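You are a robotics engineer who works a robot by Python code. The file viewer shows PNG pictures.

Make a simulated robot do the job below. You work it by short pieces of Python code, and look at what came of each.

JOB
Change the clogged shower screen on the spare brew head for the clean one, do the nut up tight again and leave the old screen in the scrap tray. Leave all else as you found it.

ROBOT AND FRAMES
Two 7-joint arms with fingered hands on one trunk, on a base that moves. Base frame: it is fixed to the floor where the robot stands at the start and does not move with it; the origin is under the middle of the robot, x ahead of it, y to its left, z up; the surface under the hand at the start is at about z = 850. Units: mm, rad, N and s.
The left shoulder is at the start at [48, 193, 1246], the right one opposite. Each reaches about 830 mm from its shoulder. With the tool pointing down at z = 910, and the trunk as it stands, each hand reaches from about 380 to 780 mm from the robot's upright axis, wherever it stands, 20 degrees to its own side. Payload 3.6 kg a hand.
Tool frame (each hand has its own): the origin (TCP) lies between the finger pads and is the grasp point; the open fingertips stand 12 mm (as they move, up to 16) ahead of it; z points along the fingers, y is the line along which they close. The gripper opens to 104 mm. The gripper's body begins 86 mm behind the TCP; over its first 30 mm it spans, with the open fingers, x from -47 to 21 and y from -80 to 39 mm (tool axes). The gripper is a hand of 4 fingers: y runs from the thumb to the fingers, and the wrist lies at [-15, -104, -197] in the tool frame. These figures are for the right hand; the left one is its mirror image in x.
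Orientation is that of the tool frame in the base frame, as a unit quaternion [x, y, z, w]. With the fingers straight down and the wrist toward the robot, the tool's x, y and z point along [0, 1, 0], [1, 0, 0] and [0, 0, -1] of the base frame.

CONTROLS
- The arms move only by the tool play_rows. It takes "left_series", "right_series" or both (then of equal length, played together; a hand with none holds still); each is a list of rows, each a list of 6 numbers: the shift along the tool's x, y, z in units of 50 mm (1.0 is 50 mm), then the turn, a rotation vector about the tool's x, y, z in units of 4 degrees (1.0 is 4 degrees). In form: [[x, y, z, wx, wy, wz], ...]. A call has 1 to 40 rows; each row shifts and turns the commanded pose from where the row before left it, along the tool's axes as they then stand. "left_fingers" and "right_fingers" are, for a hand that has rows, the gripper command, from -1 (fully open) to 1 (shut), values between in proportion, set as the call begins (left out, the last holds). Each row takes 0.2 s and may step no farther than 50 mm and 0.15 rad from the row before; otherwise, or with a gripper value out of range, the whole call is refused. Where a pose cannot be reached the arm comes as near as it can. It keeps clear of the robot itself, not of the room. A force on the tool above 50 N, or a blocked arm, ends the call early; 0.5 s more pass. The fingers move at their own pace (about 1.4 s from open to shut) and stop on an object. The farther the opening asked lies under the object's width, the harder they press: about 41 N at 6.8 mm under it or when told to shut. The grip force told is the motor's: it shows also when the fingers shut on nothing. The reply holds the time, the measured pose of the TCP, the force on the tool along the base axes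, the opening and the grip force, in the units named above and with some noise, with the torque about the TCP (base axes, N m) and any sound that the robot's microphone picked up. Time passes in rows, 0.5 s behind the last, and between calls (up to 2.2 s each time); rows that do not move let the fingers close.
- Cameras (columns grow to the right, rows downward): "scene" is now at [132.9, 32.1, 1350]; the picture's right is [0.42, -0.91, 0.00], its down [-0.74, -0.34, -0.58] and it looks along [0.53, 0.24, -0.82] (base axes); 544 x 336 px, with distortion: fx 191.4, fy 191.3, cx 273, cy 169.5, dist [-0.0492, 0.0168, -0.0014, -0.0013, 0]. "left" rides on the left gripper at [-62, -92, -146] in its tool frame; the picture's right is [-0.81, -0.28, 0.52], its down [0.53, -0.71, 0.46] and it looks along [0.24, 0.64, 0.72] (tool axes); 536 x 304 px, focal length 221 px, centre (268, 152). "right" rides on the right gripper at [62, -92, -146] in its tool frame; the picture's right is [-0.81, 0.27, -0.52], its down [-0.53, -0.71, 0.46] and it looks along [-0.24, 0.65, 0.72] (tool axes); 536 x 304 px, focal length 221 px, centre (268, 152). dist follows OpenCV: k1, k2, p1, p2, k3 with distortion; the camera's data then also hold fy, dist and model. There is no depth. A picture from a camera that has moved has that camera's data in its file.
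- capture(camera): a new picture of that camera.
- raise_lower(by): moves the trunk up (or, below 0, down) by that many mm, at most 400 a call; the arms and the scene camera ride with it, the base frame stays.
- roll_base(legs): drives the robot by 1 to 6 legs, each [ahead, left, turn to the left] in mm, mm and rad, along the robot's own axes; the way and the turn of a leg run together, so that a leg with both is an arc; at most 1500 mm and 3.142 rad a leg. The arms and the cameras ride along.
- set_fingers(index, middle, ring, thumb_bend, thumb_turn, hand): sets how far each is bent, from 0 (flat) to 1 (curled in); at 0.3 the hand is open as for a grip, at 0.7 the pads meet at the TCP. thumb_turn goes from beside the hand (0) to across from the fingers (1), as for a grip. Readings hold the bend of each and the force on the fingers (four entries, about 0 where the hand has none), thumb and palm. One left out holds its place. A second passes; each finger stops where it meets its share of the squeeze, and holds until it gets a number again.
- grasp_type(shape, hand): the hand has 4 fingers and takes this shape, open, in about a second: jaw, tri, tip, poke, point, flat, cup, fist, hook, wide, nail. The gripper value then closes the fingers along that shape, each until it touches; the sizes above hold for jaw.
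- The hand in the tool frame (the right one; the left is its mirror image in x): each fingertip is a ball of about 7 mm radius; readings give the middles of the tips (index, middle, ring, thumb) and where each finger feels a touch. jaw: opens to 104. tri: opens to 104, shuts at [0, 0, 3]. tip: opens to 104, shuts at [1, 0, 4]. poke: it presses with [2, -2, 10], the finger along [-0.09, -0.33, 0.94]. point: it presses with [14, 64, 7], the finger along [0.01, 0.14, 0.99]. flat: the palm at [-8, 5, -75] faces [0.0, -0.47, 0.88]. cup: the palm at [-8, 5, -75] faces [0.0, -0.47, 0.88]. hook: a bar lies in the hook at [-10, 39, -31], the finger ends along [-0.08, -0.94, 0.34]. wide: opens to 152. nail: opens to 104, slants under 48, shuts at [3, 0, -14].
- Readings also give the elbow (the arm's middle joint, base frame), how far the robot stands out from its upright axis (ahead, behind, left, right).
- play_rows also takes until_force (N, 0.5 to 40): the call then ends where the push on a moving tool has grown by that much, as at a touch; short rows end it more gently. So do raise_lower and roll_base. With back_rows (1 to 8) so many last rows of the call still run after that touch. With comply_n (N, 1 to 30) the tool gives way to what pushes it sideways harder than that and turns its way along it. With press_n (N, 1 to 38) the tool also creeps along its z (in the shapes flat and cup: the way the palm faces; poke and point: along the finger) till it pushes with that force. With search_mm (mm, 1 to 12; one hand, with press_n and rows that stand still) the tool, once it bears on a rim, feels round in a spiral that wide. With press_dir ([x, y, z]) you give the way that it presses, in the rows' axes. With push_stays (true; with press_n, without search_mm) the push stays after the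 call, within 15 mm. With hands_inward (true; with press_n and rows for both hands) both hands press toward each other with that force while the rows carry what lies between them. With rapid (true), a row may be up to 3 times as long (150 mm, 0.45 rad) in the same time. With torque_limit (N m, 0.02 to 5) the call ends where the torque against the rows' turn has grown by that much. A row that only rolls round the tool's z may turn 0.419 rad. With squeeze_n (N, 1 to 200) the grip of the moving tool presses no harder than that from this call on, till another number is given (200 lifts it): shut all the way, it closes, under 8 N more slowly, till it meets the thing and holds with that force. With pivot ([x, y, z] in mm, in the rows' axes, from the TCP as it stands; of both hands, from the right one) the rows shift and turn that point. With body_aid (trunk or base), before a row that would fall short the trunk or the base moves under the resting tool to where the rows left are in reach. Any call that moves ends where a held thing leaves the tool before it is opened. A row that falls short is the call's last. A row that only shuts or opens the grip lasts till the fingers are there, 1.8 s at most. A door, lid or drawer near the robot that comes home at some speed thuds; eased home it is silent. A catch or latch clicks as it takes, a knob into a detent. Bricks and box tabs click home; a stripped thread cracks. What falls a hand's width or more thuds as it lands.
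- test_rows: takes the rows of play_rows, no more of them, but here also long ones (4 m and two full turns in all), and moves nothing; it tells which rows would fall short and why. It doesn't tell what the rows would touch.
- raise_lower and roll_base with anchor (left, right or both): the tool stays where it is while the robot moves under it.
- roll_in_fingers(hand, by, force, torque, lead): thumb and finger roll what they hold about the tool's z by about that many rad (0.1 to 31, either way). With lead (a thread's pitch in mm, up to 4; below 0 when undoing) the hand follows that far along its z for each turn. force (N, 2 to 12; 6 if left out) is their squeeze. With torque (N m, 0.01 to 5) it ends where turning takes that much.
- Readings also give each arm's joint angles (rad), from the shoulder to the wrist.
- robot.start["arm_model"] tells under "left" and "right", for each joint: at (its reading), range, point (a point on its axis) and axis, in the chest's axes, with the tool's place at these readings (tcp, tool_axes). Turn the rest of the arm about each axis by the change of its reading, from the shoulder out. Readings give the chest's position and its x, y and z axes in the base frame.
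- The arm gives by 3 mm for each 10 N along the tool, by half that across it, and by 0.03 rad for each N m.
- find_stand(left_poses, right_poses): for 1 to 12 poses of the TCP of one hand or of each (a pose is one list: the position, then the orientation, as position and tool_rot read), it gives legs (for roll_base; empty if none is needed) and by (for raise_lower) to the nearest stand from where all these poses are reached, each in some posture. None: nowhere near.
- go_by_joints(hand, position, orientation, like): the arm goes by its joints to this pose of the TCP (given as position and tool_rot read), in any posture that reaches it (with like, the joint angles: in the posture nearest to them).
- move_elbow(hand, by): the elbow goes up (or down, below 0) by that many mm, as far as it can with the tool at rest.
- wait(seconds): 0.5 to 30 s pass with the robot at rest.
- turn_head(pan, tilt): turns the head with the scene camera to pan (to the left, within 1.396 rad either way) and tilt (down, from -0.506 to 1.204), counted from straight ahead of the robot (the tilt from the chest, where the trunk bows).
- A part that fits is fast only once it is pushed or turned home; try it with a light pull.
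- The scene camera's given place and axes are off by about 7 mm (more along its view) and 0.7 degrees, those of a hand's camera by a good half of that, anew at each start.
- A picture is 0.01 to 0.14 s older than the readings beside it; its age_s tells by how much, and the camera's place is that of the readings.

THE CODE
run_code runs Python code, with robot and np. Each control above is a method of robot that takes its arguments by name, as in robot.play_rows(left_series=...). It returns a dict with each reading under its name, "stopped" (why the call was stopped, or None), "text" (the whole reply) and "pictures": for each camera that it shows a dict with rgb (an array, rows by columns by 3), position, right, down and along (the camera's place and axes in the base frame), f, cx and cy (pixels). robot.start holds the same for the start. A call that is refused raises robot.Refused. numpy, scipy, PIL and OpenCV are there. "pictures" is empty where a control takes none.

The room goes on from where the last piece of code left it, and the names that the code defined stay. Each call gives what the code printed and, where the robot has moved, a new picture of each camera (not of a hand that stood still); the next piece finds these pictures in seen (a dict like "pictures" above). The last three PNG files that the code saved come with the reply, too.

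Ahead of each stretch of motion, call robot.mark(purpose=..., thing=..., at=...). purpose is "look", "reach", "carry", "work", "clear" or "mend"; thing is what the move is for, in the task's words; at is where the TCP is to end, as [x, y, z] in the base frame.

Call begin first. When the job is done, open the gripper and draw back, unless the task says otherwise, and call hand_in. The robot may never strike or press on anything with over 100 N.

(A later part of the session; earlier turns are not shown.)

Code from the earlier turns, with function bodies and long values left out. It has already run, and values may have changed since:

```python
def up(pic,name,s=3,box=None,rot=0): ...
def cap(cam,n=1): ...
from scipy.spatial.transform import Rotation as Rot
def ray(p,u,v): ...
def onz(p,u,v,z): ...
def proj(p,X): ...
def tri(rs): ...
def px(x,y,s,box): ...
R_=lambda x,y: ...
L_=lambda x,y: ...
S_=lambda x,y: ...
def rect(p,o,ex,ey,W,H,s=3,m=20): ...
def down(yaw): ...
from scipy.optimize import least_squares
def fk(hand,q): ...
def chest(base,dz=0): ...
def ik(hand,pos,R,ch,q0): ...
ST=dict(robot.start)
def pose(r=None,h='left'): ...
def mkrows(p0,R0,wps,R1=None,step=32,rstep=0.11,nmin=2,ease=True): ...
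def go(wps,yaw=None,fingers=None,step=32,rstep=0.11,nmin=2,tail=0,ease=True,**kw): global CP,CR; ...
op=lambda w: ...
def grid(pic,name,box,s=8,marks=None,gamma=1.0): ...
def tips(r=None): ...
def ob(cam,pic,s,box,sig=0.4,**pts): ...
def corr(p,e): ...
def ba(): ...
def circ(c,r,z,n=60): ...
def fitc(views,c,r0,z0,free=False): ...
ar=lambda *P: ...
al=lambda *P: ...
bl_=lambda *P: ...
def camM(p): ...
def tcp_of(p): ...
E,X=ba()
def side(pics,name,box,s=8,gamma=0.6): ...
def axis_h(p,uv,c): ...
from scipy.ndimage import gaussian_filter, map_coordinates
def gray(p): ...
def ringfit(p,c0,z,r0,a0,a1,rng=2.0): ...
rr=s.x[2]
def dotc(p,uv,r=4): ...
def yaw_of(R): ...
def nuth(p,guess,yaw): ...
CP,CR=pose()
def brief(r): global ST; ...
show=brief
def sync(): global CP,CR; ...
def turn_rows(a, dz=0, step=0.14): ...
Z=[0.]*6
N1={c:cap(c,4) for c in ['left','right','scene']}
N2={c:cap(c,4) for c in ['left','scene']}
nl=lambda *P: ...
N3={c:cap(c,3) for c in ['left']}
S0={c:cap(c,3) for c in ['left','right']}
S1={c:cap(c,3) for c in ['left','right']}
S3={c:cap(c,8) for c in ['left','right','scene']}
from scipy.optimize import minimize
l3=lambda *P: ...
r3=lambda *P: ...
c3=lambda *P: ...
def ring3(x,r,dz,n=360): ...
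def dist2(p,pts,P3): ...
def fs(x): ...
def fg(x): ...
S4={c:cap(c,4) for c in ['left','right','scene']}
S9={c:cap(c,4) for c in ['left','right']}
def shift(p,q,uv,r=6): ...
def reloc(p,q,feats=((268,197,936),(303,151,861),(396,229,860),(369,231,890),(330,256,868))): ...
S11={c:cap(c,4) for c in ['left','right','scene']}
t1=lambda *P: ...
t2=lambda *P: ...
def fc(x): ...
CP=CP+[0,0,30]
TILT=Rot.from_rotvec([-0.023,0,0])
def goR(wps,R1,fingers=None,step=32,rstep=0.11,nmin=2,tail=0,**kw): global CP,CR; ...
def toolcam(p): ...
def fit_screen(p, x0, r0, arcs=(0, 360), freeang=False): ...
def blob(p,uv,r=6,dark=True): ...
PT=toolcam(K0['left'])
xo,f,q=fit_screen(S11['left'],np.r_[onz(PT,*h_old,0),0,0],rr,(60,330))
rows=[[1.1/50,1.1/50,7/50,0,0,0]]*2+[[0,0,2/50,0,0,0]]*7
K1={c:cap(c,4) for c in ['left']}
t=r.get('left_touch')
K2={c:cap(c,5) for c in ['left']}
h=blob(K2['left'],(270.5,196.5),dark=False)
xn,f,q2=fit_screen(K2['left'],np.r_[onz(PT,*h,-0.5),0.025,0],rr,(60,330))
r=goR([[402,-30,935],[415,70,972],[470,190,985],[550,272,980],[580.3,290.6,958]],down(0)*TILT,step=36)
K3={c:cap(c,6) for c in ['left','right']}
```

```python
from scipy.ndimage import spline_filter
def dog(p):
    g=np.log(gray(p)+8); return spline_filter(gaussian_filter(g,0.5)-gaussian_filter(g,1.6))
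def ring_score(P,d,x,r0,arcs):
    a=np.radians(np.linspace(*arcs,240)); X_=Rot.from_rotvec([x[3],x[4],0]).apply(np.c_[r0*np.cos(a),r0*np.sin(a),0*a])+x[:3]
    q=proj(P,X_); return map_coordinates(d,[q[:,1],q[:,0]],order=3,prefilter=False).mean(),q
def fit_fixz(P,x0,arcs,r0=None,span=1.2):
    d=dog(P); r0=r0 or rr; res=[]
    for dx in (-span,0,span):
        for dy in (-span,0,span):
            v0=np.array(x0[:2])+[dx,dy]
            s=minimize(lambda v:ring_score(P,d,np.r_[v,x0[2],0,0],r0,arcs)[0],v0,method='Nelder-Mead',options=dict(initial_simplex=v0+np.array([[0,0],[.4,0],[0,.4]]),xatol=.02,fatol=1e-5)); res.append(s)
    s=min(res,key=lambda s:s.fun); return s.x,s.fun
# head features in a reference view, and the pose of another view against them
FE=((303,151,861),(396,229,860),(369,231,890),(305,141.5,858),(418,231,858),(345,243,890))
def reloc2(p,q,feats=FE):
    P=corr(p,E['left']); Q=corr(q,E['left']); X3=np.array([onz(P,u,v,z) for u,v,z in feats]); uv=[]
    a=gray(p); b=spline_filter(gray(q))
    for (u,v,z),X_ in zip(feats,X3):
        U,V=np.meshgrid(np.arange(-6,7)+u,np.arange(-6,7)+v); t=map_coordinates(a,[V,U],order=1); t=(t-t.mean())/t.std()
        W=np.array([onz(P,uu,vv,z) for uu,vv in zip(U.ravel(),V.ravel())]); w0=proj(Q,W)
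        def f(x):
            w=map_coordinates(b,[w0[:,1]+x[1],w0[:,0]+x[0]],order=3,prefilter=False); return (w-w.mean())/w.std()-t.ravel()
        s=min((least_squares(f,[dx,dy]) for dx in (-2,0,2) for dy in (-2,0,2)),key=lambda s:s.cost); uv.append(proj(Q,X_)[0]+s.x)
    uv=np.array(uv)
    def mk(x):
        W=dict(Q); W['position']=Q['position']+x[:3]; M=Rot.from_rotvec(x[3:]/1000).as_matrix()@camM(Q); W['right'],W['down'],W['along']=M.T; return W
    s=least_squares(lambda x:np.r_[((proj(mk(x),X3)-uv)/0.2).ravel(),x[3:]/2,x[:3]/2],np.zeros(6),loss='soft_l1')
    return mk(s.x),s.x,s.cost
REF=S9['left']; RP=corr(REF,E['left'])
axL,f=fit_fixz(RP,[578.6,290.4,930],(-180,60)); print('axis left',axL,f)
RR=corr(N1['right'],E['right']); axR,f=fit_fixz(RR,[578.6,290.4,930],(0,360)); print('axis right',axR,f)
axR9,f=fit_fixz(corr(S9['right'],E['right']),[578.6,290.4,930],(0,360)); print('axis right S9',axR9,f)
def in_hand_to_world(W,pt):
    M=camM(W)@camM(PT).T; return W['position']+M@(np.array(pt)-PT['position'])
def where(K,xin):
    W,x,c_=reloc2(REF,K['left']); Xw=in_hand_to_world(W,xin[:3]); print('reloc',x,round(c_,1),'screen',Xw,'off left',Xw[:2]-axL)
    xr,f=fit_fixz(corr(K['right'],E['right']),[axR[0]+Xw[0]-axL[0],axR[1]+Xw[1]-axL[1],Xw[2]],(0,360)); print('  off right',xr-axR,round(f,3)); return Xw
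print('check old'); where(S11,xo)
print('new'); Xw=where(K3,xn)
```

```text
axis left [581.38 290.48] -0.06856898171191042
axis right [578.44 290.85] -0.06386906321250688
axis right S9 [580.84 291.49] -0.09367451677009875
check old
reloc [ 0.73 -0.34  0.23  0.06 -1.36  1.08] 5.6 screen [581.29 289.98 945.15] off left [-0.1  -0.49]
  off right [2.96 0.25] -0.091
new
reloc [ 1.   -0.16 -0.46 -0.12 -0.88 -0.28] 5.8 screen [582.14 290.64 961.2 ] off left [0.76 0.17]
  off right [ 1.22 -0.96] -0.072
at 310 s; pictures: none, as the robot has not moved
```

```python
def rfix(p):
    sh=np.mean([shift(N1['right'],p,uv) for uv in ((106,143),(67,220))],0)
    q=dict(RR); q['rgb']=p['rgb']; q['cx']=RR['cx']+sh[0]; q['cy']=RR['cy']+sh[1]; return q,sh
for nm,K,z in [('N1',N1,930),('S1',S1,930),('S9',S9,930),('S11',S11,945.15),('K3',K3,961.2)]:
    q,sh=rfix(K['right']); xr,f=fit_fixz(q,[axR[0],axR[1],z],(0,360)); print(nm,sh,xr-axR,round(f,3))
```

```text
N1 [ 0. -0.] [0. 0.] -0.064
S1 [0. 0.] [1.26 2.78] -0.116
S9 [ 0.05 -0.02] [2.37 0.58] -0.094
S11 [0.05 0.02] [2.94 0.33] -0.092
K3 [0.06 0.06] [ 1.22 -0.89] -0.072
at 310 s; pictures: none, as the robot has not moved
```

```python
blk=np.array([px(x,y,12,(0,110)) for x,y in [(400,236),(560,268),(660,350),(678,420),(620,530),(480,605),(320,630),(160,600),(60,520),(30,440),(90,325),(230,256)]])
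Q=np.array([onz(RR,*uv,929) for uv in blk]); s=least_squares(lambda x:np.linalg.norm(Q[:,:2]-x[:2],axis=1)-x[2],[578,290,23]); print('block',s.x,s.fun.std()); axB=s.x[:2]
print('stud top',onz(RR,*px(345,385,12,(0,110)),937.5))
print('old hole S11',onz(RR,*blob(S11['right'],px(975-720,264,9,(0,110)),r=7),945.15)[:2]-axB)
print('old hole S4',onz(RR,*blob(S4['right'],px(240,257,9,(0,110)),r=7),where(S4,xo)[2])[:2]-axB)
print('new hole',onz(RR,*px(942-720,283,9,(0,100)),961.2)[:2]-axB)
Xn=np.r_[axB+[0.76,0.17],961.2]
grid(K3['right'],'r.png',(0,105,70,165),15,[proj(RR,circ(Xn,rr,961.2)),proj(RR,circ(Xn,3.3,961.2,20))],0.7)
```

```text
block [578.44 290.42  22.45] 0.19831162352501044
stud top [578.37 290.57 937.5 ]
old hole S11 [-0.19 -2.25]
reloc [ 2.41  0.79 -0.33 -0.01 -1.43 -0.27] 7.6 screen [581.79 291.03 945.85] off left [0.4  0.56]
  off right [3.31 1.33] -0.106
old hole S4 [0.06 0.07]
new hole [ 1.24 -0.56]
at 310 s; pictures: r.png
```

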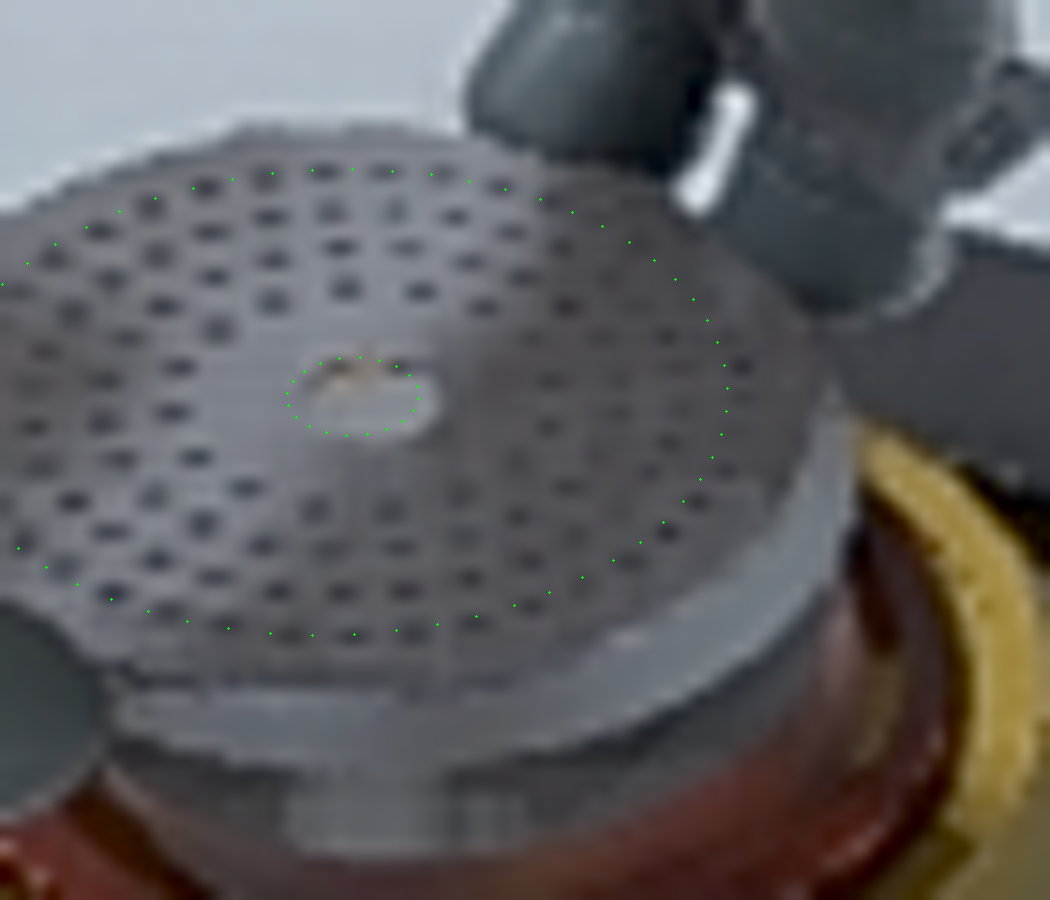

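```python
sync(); p=CP.copy()
r=goR([p+[-1.0,0.2,-15]],CR,step=7)
K4={c:cap(c,4) for c in ['left','right']}
Xw=where(K4,xn)
grid(K4['right'],'r.png',(0,110,70,175),14,[proj(RR,circ(axB,rr,Xw[2])),proj(RR,circ(axB,3.3,Xw[2],20))],0.7)
```

```text
t=310.8 p=[579.8 290.3 942.6] yaw=-0.00 tilt=17 w=41.9 g=5.9 F=[0.3, -1.0, -0.5] T=[0.0, 0.03, -0.03] touch=[[-7.7, 23.2, 4.3], [7.0, 21.8, 4.5], None, [-1.4, -25.2, 4.1]] stop=None {}
reloc [ 0.36 -1.84 -0.04 -0.17 -2.    1.44] 8.0 screen [580.15 289.88 945.76] off left [-1.24 -0.59]
  off right [-0.88 -1.89] -0.074
at 311 s; pictures: scene, left, r.png
```

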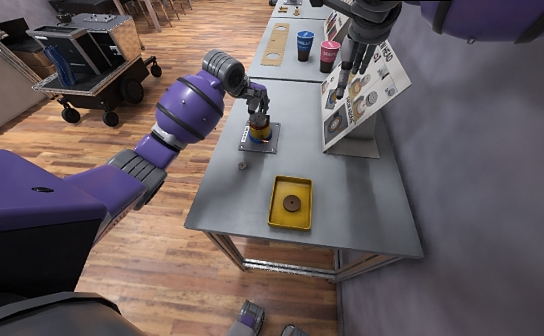

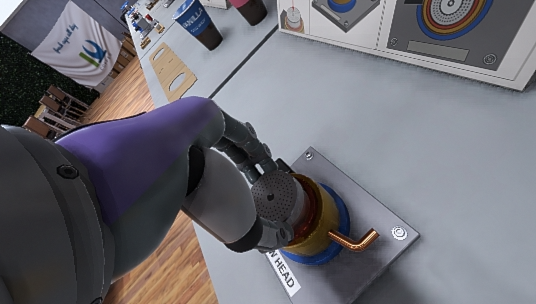

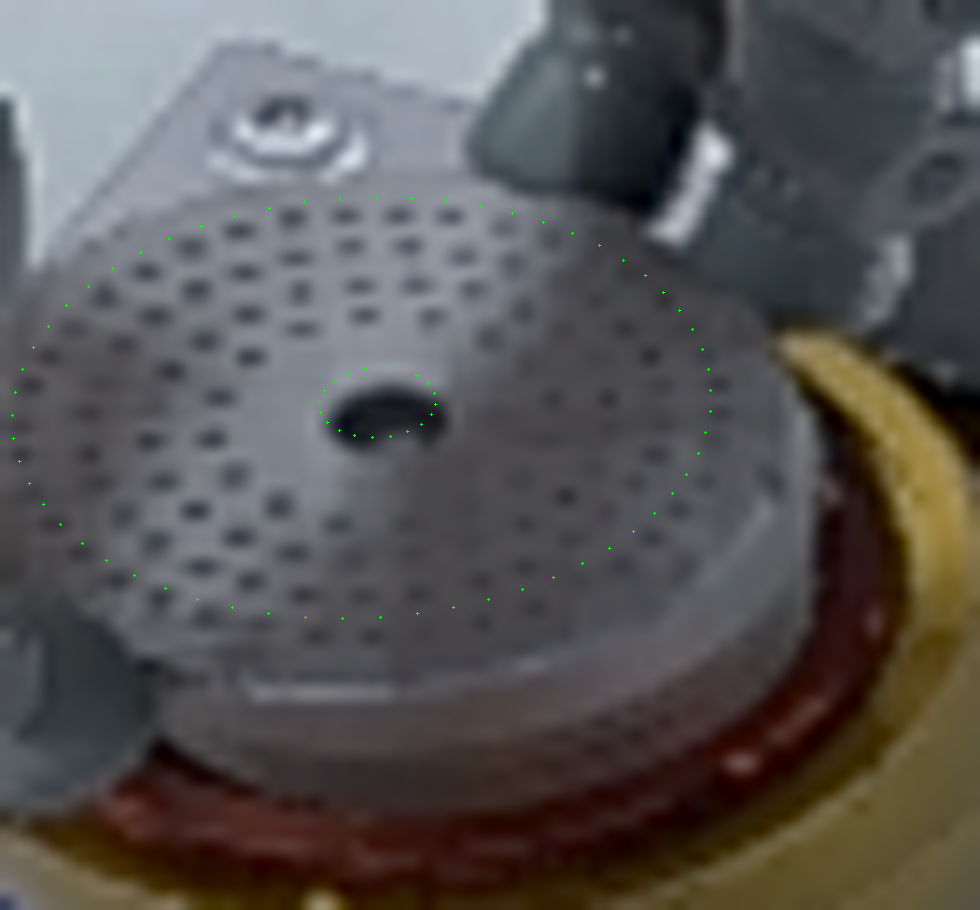

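```python
sync()
v=CR.inv().apply
rows=[list(v([0.5,0.7,-1.5])/50)+[0,0,0]]+[list(v([0,0,-1.7])/50)+[0,0,0]]*10
rows=[[float(a) for a in w] for w in rows]
r=show(robot.play_rows(left_series=rows,until_force=2.2))
K5={c:cap(c,4) for c in ['left','right']}
Xw=where(K5,xn)
side([S9['left'],K5['left']],'l.png',(240,160,325,250),8)
side([S9['right'],K5['right']],'r.png',(0,110,80,190),9)
```

```text
t=313.2 p=[581.8 292.6 932. ] yaw=-0.00 tilt=17 w=42.2 g=6.3 F=[0.4, -0.6, 0.5] T=[0.01, -0.02, 0.01] touch=[[-8.0, 22.2, 3.6], [7.1, 21.4, 2.3], None, [-1.7, -24.7, 2.5]] stop=stopped in row 10 (left hand): the force on the tool changed by as much as was asked; the commanded pose now lies on the row's line, as far along as the tool got {'stopped in row 10 (left hand)': "the force on the tool changed by as much as was asked; the commanded pose now lies on the row's line, as far along as the tool got"}
reloc [ 0.96  0.35 -0.93 -0.02 -1.99  0.59] 4.1 screen [580.81 290.96 933.31] off left [-0.58  0.48]
  off right [-0.5  -0.93] -0.078
at 313 s; pictures: scene, left, l.png, r.png
```

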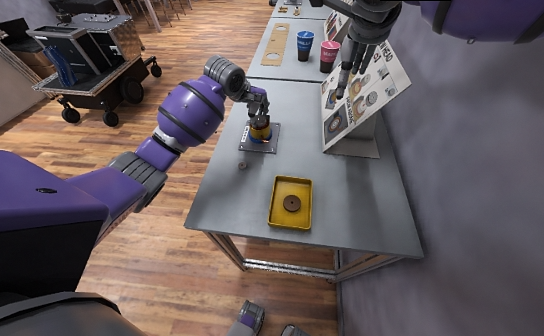

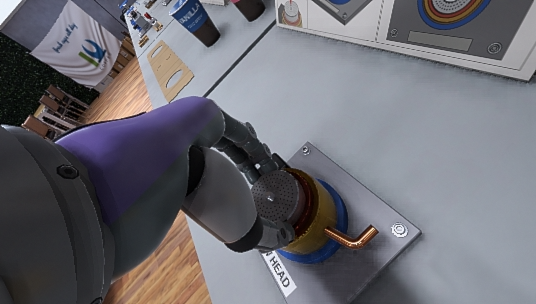

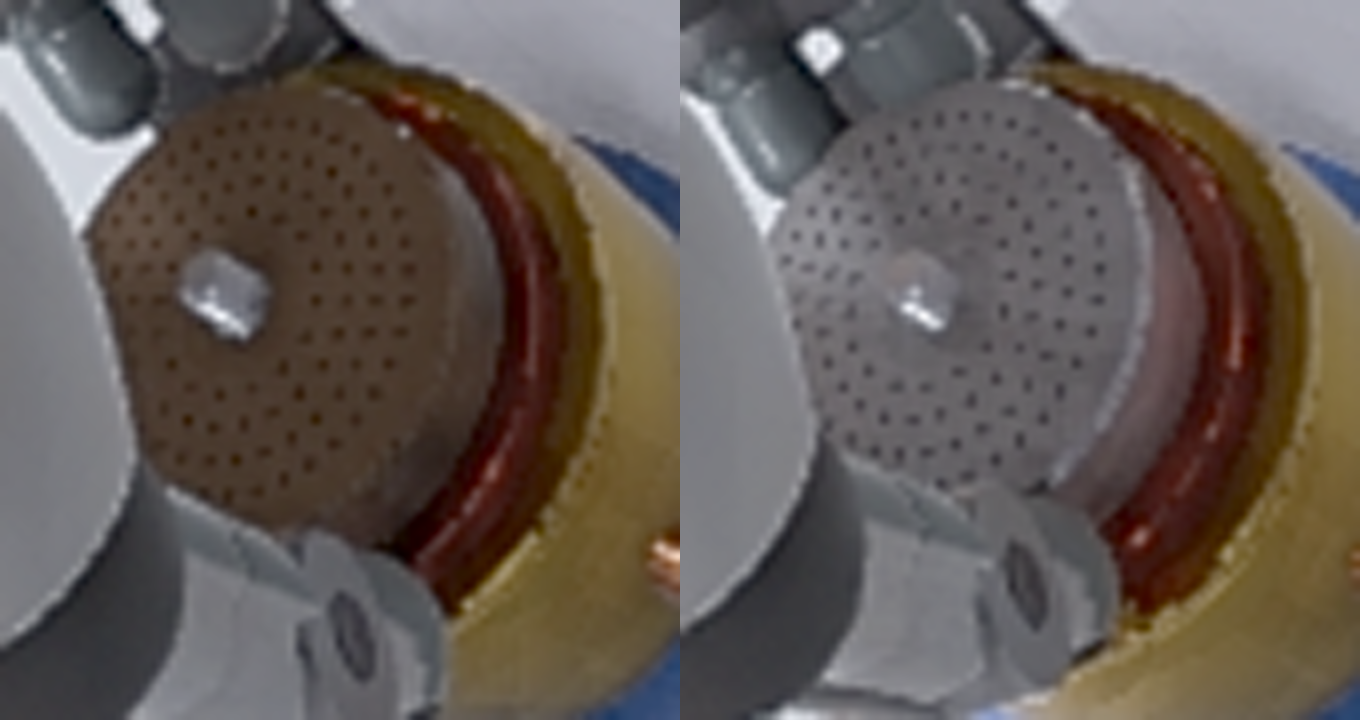

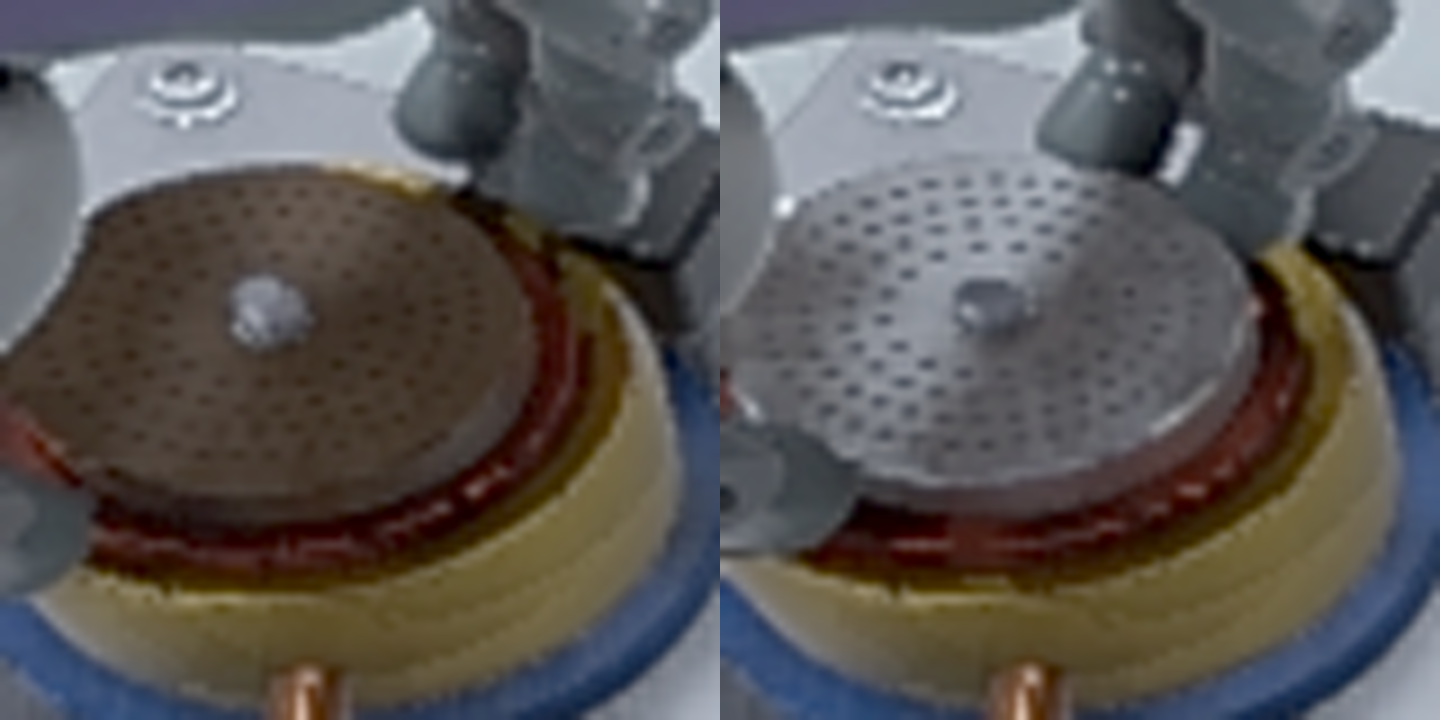

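```python
sync()
robot.mark(purpose='clear',thing='clean shower screen',at=[581,291.5,962])
r=show(robot.play_rows(left_series=[Z]*3+mkrows(CP,CR,[CP+[0,0,30]],down(0),step=15),left_fingers=op(60))); CP,CR=CP+[0,0,30],down(0)
K6={c:cap(c,5) for c in ['left','right']}
side([S0['left'],K6['left']],'l.png',(255,170,335,255),9)
side([N1['right'],S9['right'],K6['right']],'r.png',(0,120,70,185),7)
```

```text
t=315.7 p=[580.8 291.9 961.5] yaw=0.00 tilt=6 w=61.2 g=0.0 F=[0.5, -0.7, 0.0] T=[0.0, -0.03, 0.04] touch=None stop=None {}
at 316 s; pictures: scene, left, l.png, r.png
```

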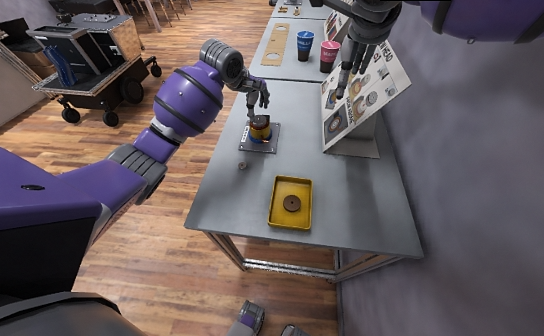

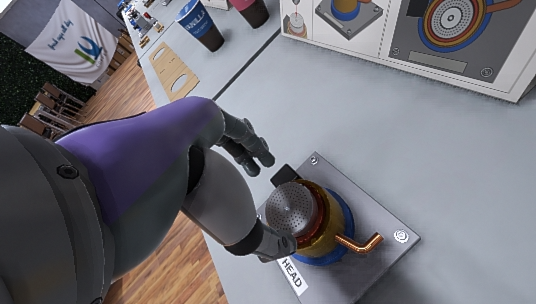

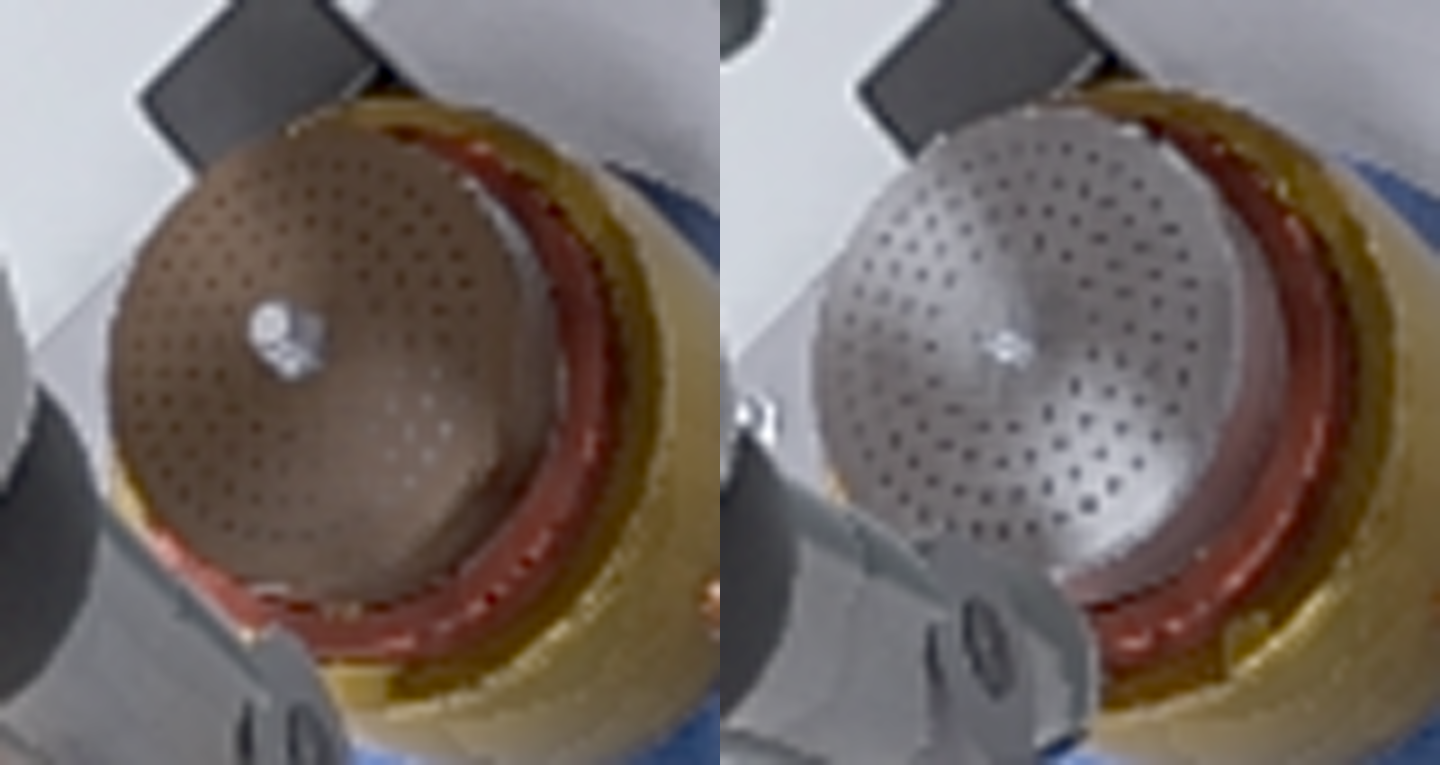

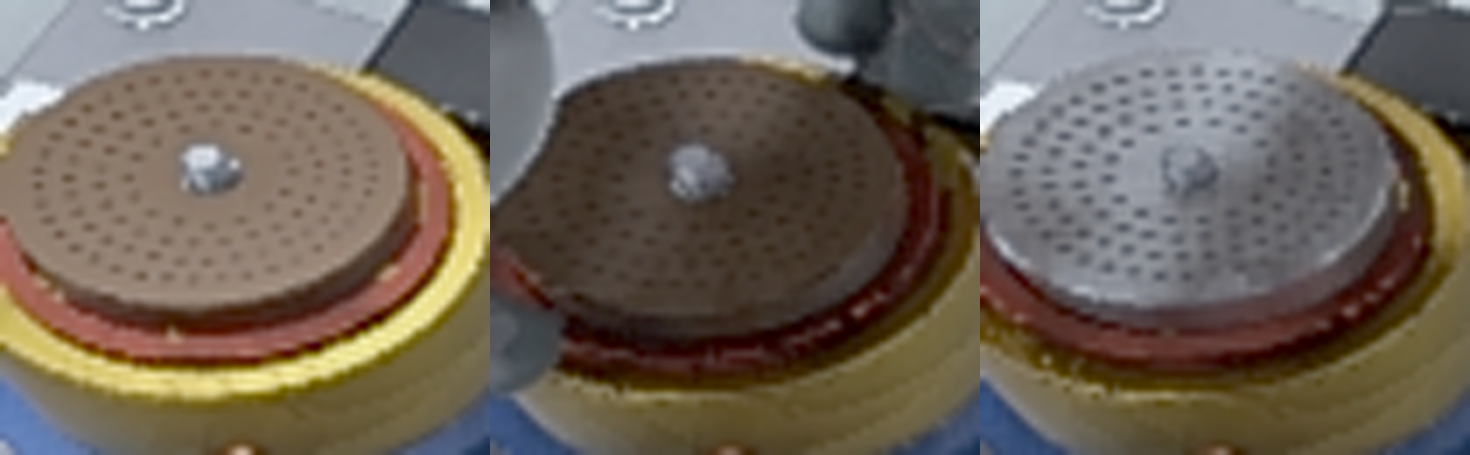

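```python
sync()
robot.mark(purpose='reach',thing='nut',at=[429.5,280,865])
r=goR([[530,288,968],[460,282,935],[430,280,886]],down(0),fingers=op(42),step=32)
print(r['left_fingertips'])
M0={c:cap(c,5) for c in ['left','right']}
side([N3['left'],M0['left']],'l.png',(245,165,325,245),9,0.7)
side([N1['left'],M0['left']],'s.png',(178,48,248,118),10,0.7)
side([N1['right'],M0['right']],'r.png',(0,120,70,185),10,0.7)
```

```text
t=317.7 p=[427.1 280.  885.9] yaw=-0.00 tilt=3 w=41.2 g=0.1 F=[-0.3, -0.7, 0.0] T=[0.01, 0.02, 0.01] touch=None stop=None {}
[[-8.6, 27.4, 5.2], [8.9, 28.3, 3.5], [24.6, -6.6, -55.1], [0.1, -28.7, 3.0]]
at 318 s; pictures: scene, left, l.png, s.png, r.png
```

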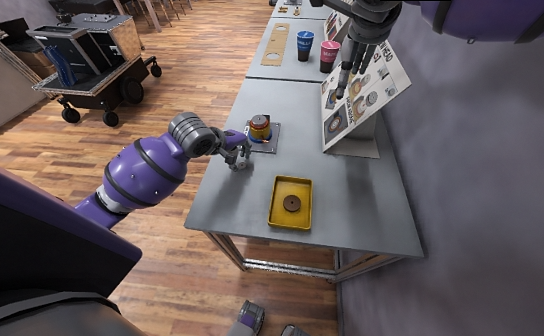

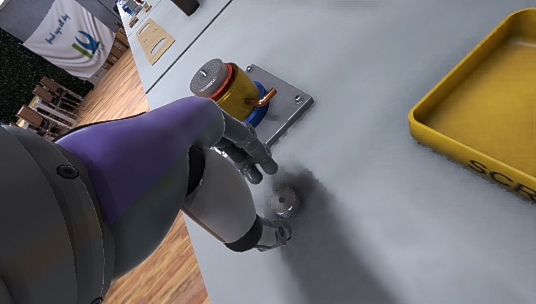

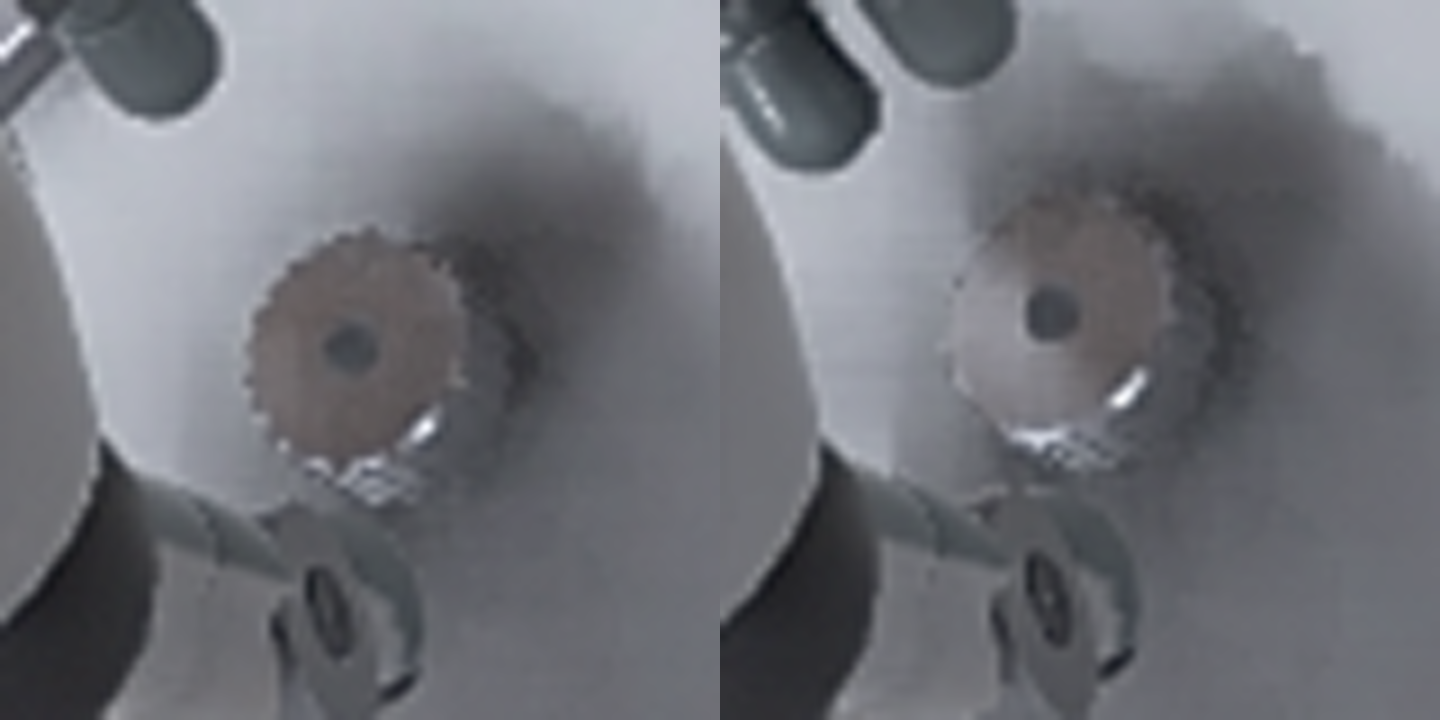

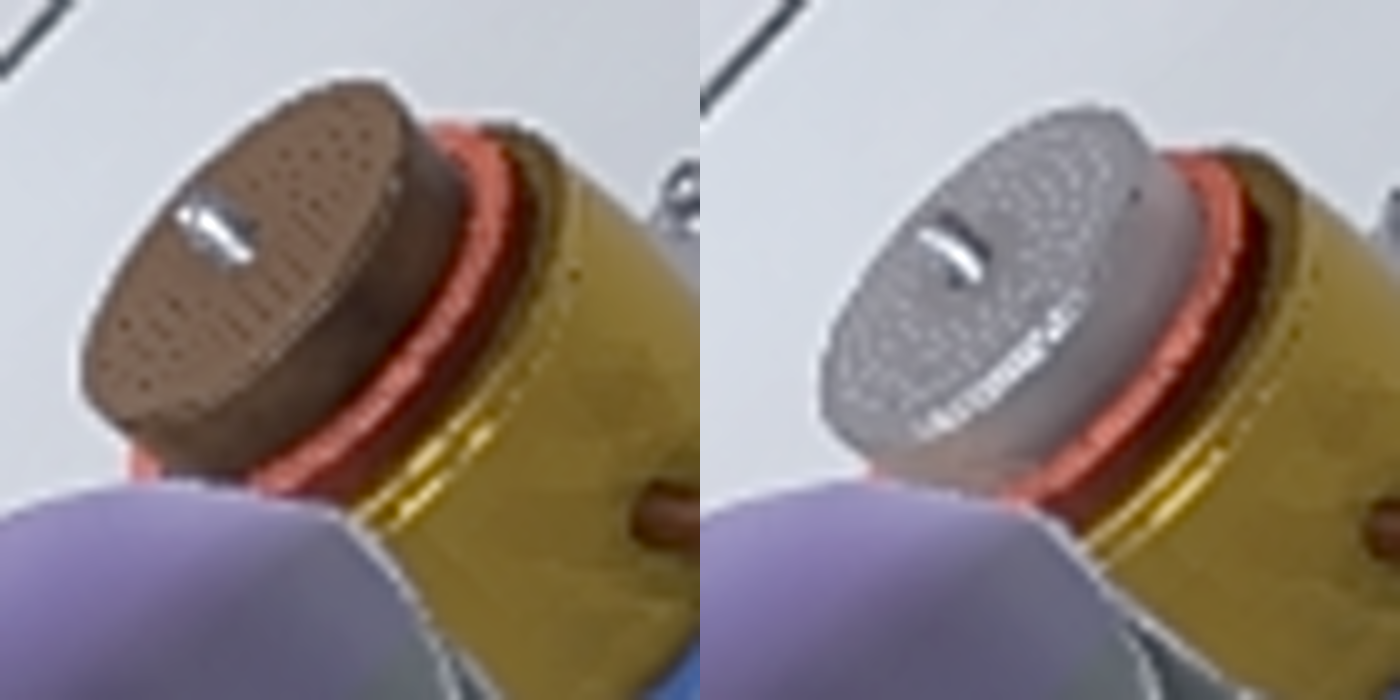

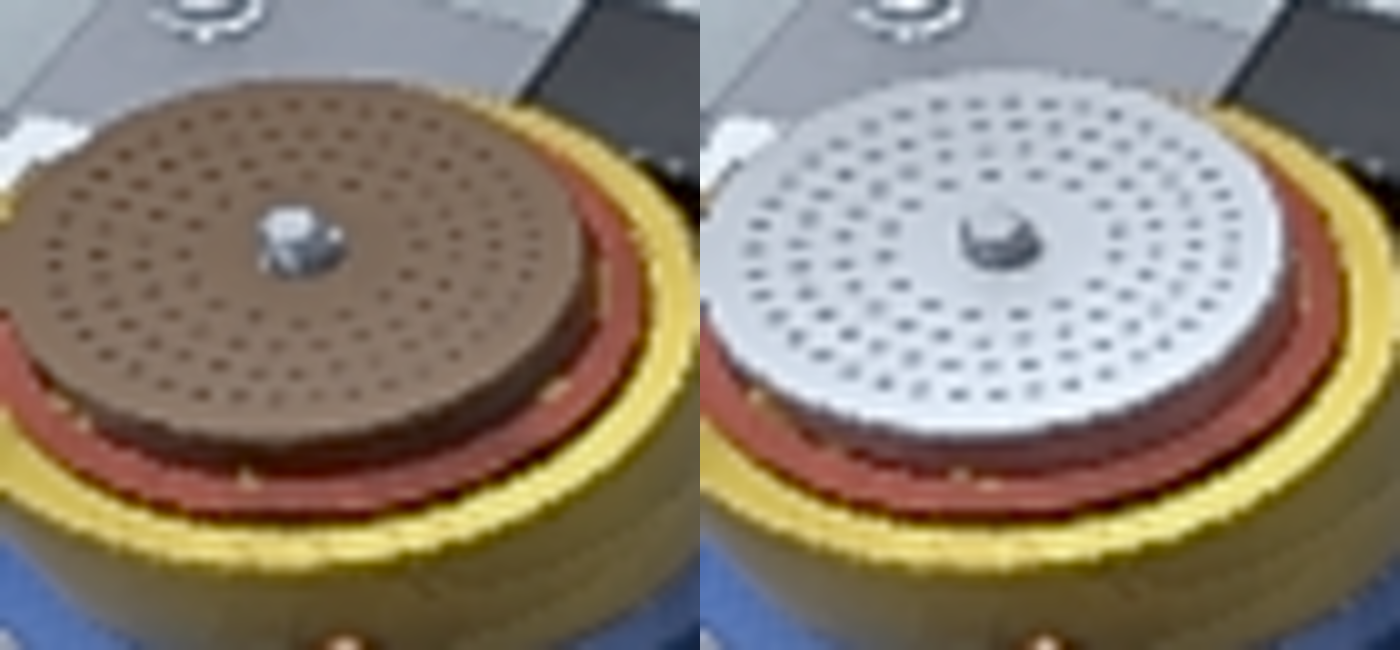

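```python
hd=blob(M0['left'],px(332,313,9,(245,165)),r=5); h2=blob(N2['left'],px(995-720,343,12,(245,165)),r=5); print(hd,h2)
for z in (-4,-3,-2,-1): print('held',onz(PT,*h2,z),'now',onz(PT,*hd,z+21.5))
d=onz(PT,*hd,18.5)-np.array([-0.5,1.2,-3]); print(d)
rows=[[float(d[0]/2/50),float(d[1]/2/50),7/50,0,0,0]]*2+[[0,0,4/50,0,0,0],[0,0,2.2/50,0,0,0]]
r=show(robot.play_rows(left_series=rows,left_fingers=op(38)))
M1={c:cap(c,4) for c in ['left']}
side([N2['left'],M1['left']],'l.png',(240,155,320,245),9,0.7)
h=blob(M1['left'],(269,195),r=5); print(h,onz(PT,*h,-3+ST['left_position'][2]-864.4))
```

```text
[281.59 199.32] [267.47 193.45]
held [-1.34  1.5  -4.  ] now [-3.18  2.29 17.5 ]
held [-0.9   2.13 -3.  ] now [-2.81  2.85 18.5 ]
held [-0.46  2.76 -2.  ] now [-2.44  3.4  19.5 ]
held [-0.03  3.4  -1.  ] now [-2.07  3.96 20.5 ]
[-2.31  1.65 21.5 ]
t=318.9 p=[432.8 279.3 866.1] yaw=-0.00 tilt=3 w=37.4 g=0.0 F=[0.2, 0.3, 0.5] T=[0.02, -0.01, -0.02] touch=None stop=None {}
[268.73 197.09] [-0.22 -0.43 -1.3 ]
at 319 s; pictures: scene, left, l.png
```

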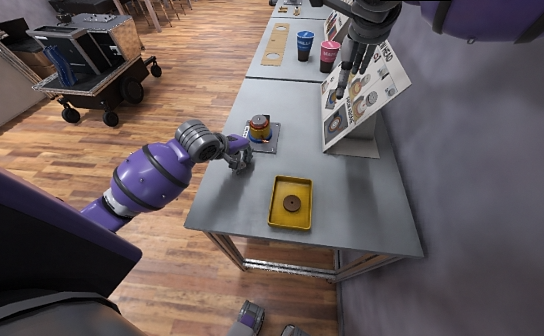

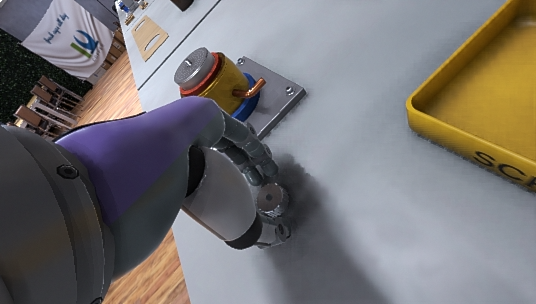

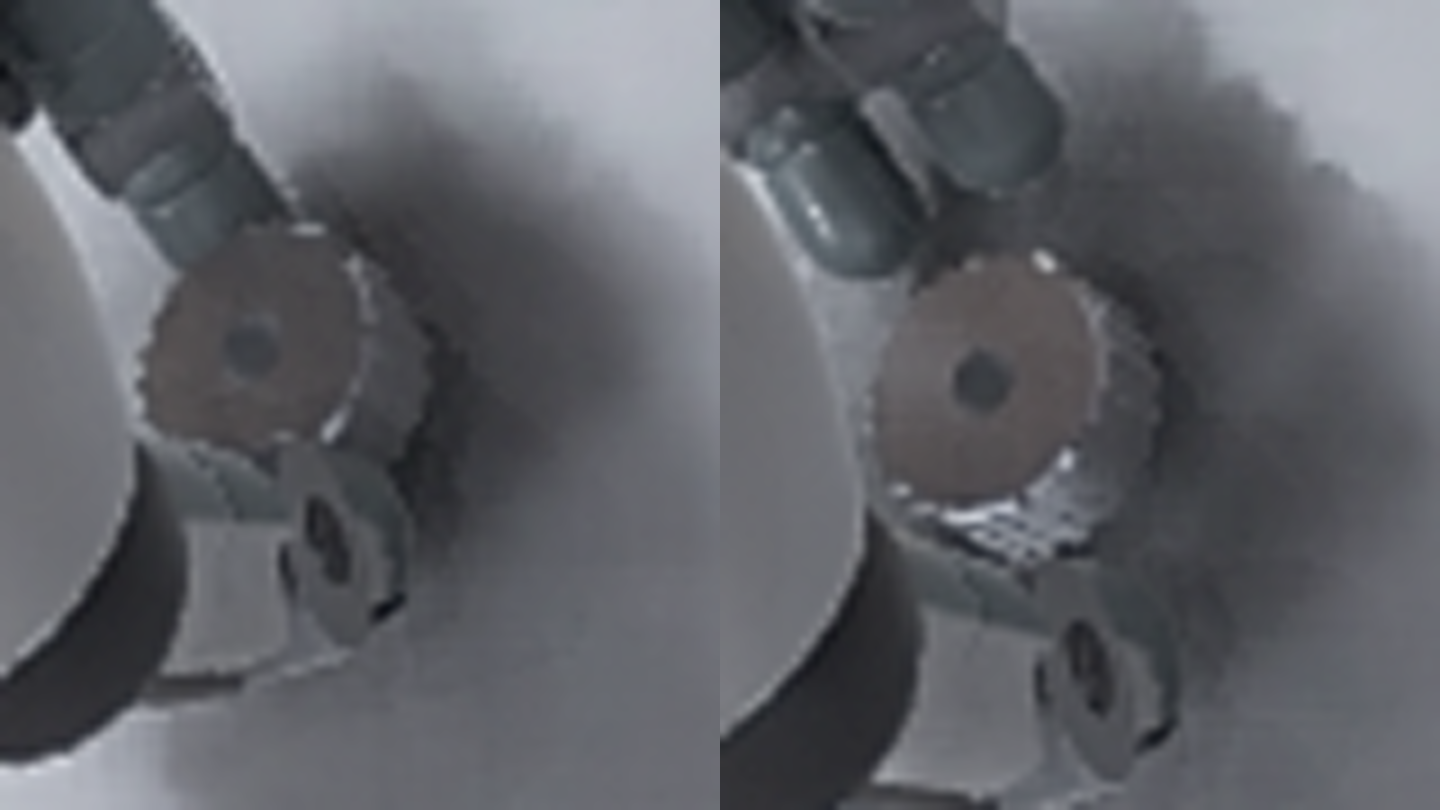

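```python
r=show(robot.play_rows(left_series=[[0,0,0.8/50,0,0,0]]+[Z]*4,left_fingers=1.0,squeeze_n=9))
print(r['left_fingertips'],r['left_finger forces'])
M2={c:cap(c,4) for c in ['left']}; ST_M2=dict(ST)
side([M1['left'],M2['left']],'l.png',(240,155,320,245),9,0.7)
```

```text
t=320.7 p=[430.8 278.3 865.1] yaw=-0.00 tilt=4 w=18.3 g=7.1 F=[0.18, -0.02, -0.06] T=[0.0, -0.03, 0.01] touch=[[-6.7, 12.9, 4.2], [5.0, 11.9, 3.5], None, [-1.3, -12.1, 2.0]] stop=None {}
[[-9.5, 18.9, 3.8], [9.1, 16.4, 4.2], [24.9, -6.9, -60.6], [-1.3, -15.3, 2.7]] [2.6, 3.7, 0.1, 0.0, 5.9, 0.0]
at 321 s; pictures: scene, left, l.png
```

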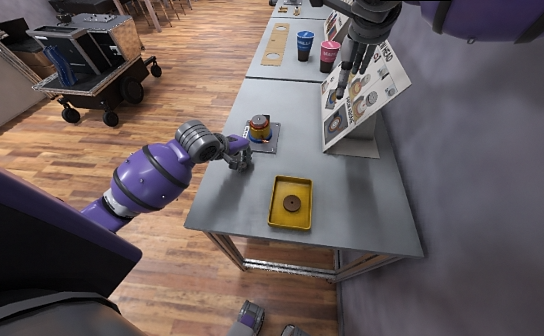

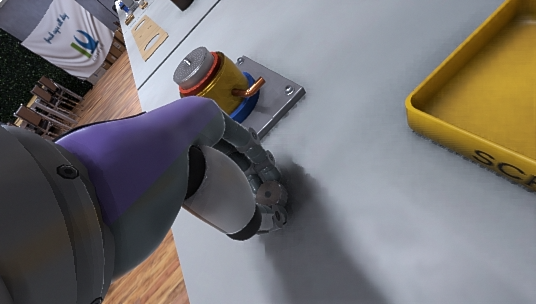

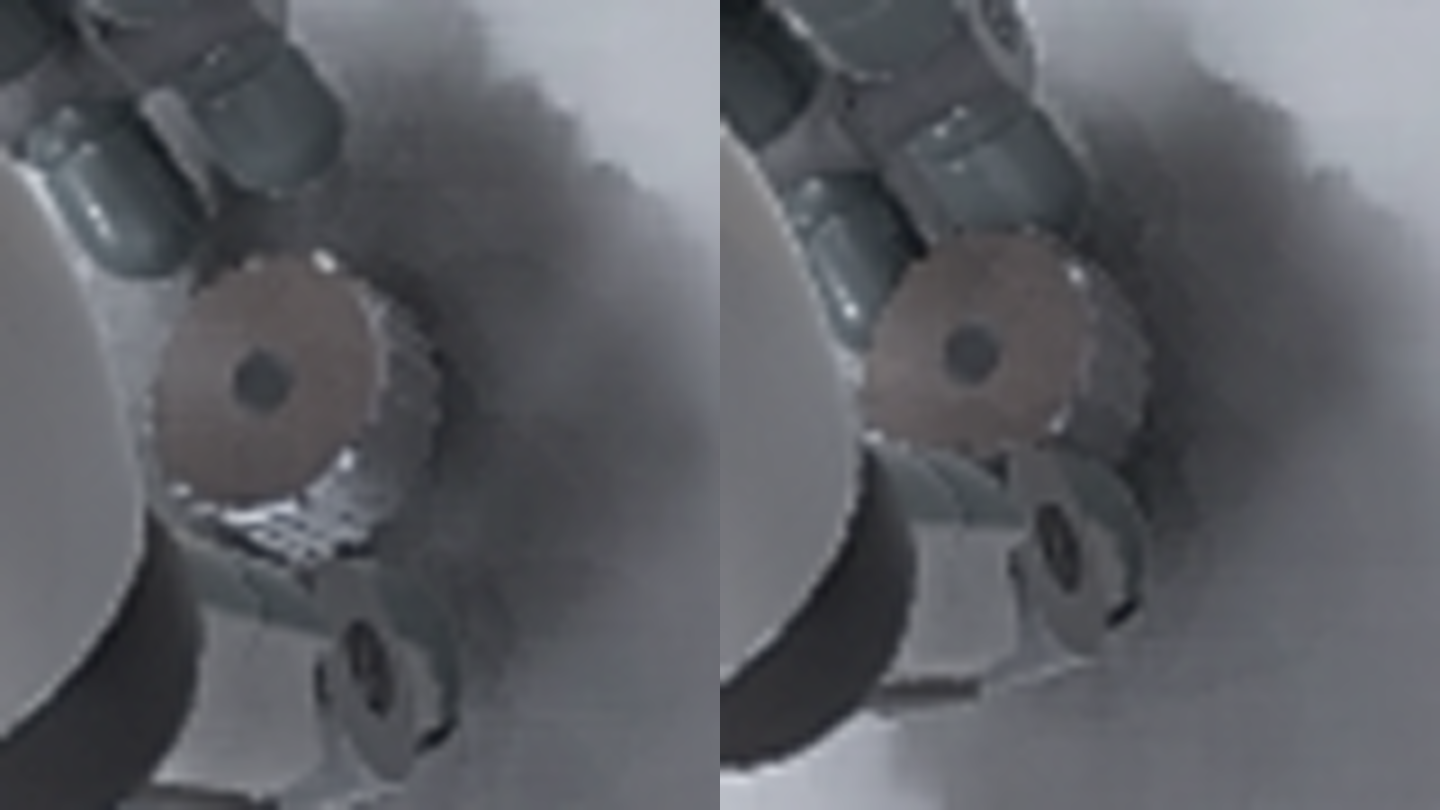

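```python
sync()
robot.mark(purpose='carry',thing='nut',at=[578,291.2,952])
r=goR([CP+[2,0,30],[460,281,950],[525,287,980],[570,290.5,978],[578.0,291.2,960]],down(0),step=32)
M3={c:cap(c,6) for c in ['left','right']}
side([M2['left'],M3['left']],'l.png',(240,160,320,245),9,0.7)
grid(M3['right'],'r.png',(0,100,70,170),14,[proj(RR,circ(axB,12.9,962.5))],0.6)
```

```text
t=323.2 p=[578.1 291.1 961.5] yaw=-0.00 tilt=4 w=18.1 g=6.5 F=[-0.2, 0.3, 0.3] T=[-0.05, -0.02, 0.03] touch=[[-6.9, 13.0, 4.5], [6.2, 11.1, 4.2], None, [-1.1, -10.8, 4.0]] stop=None {}
at 323 s; pictures: scene, left, l.png, r.png
```

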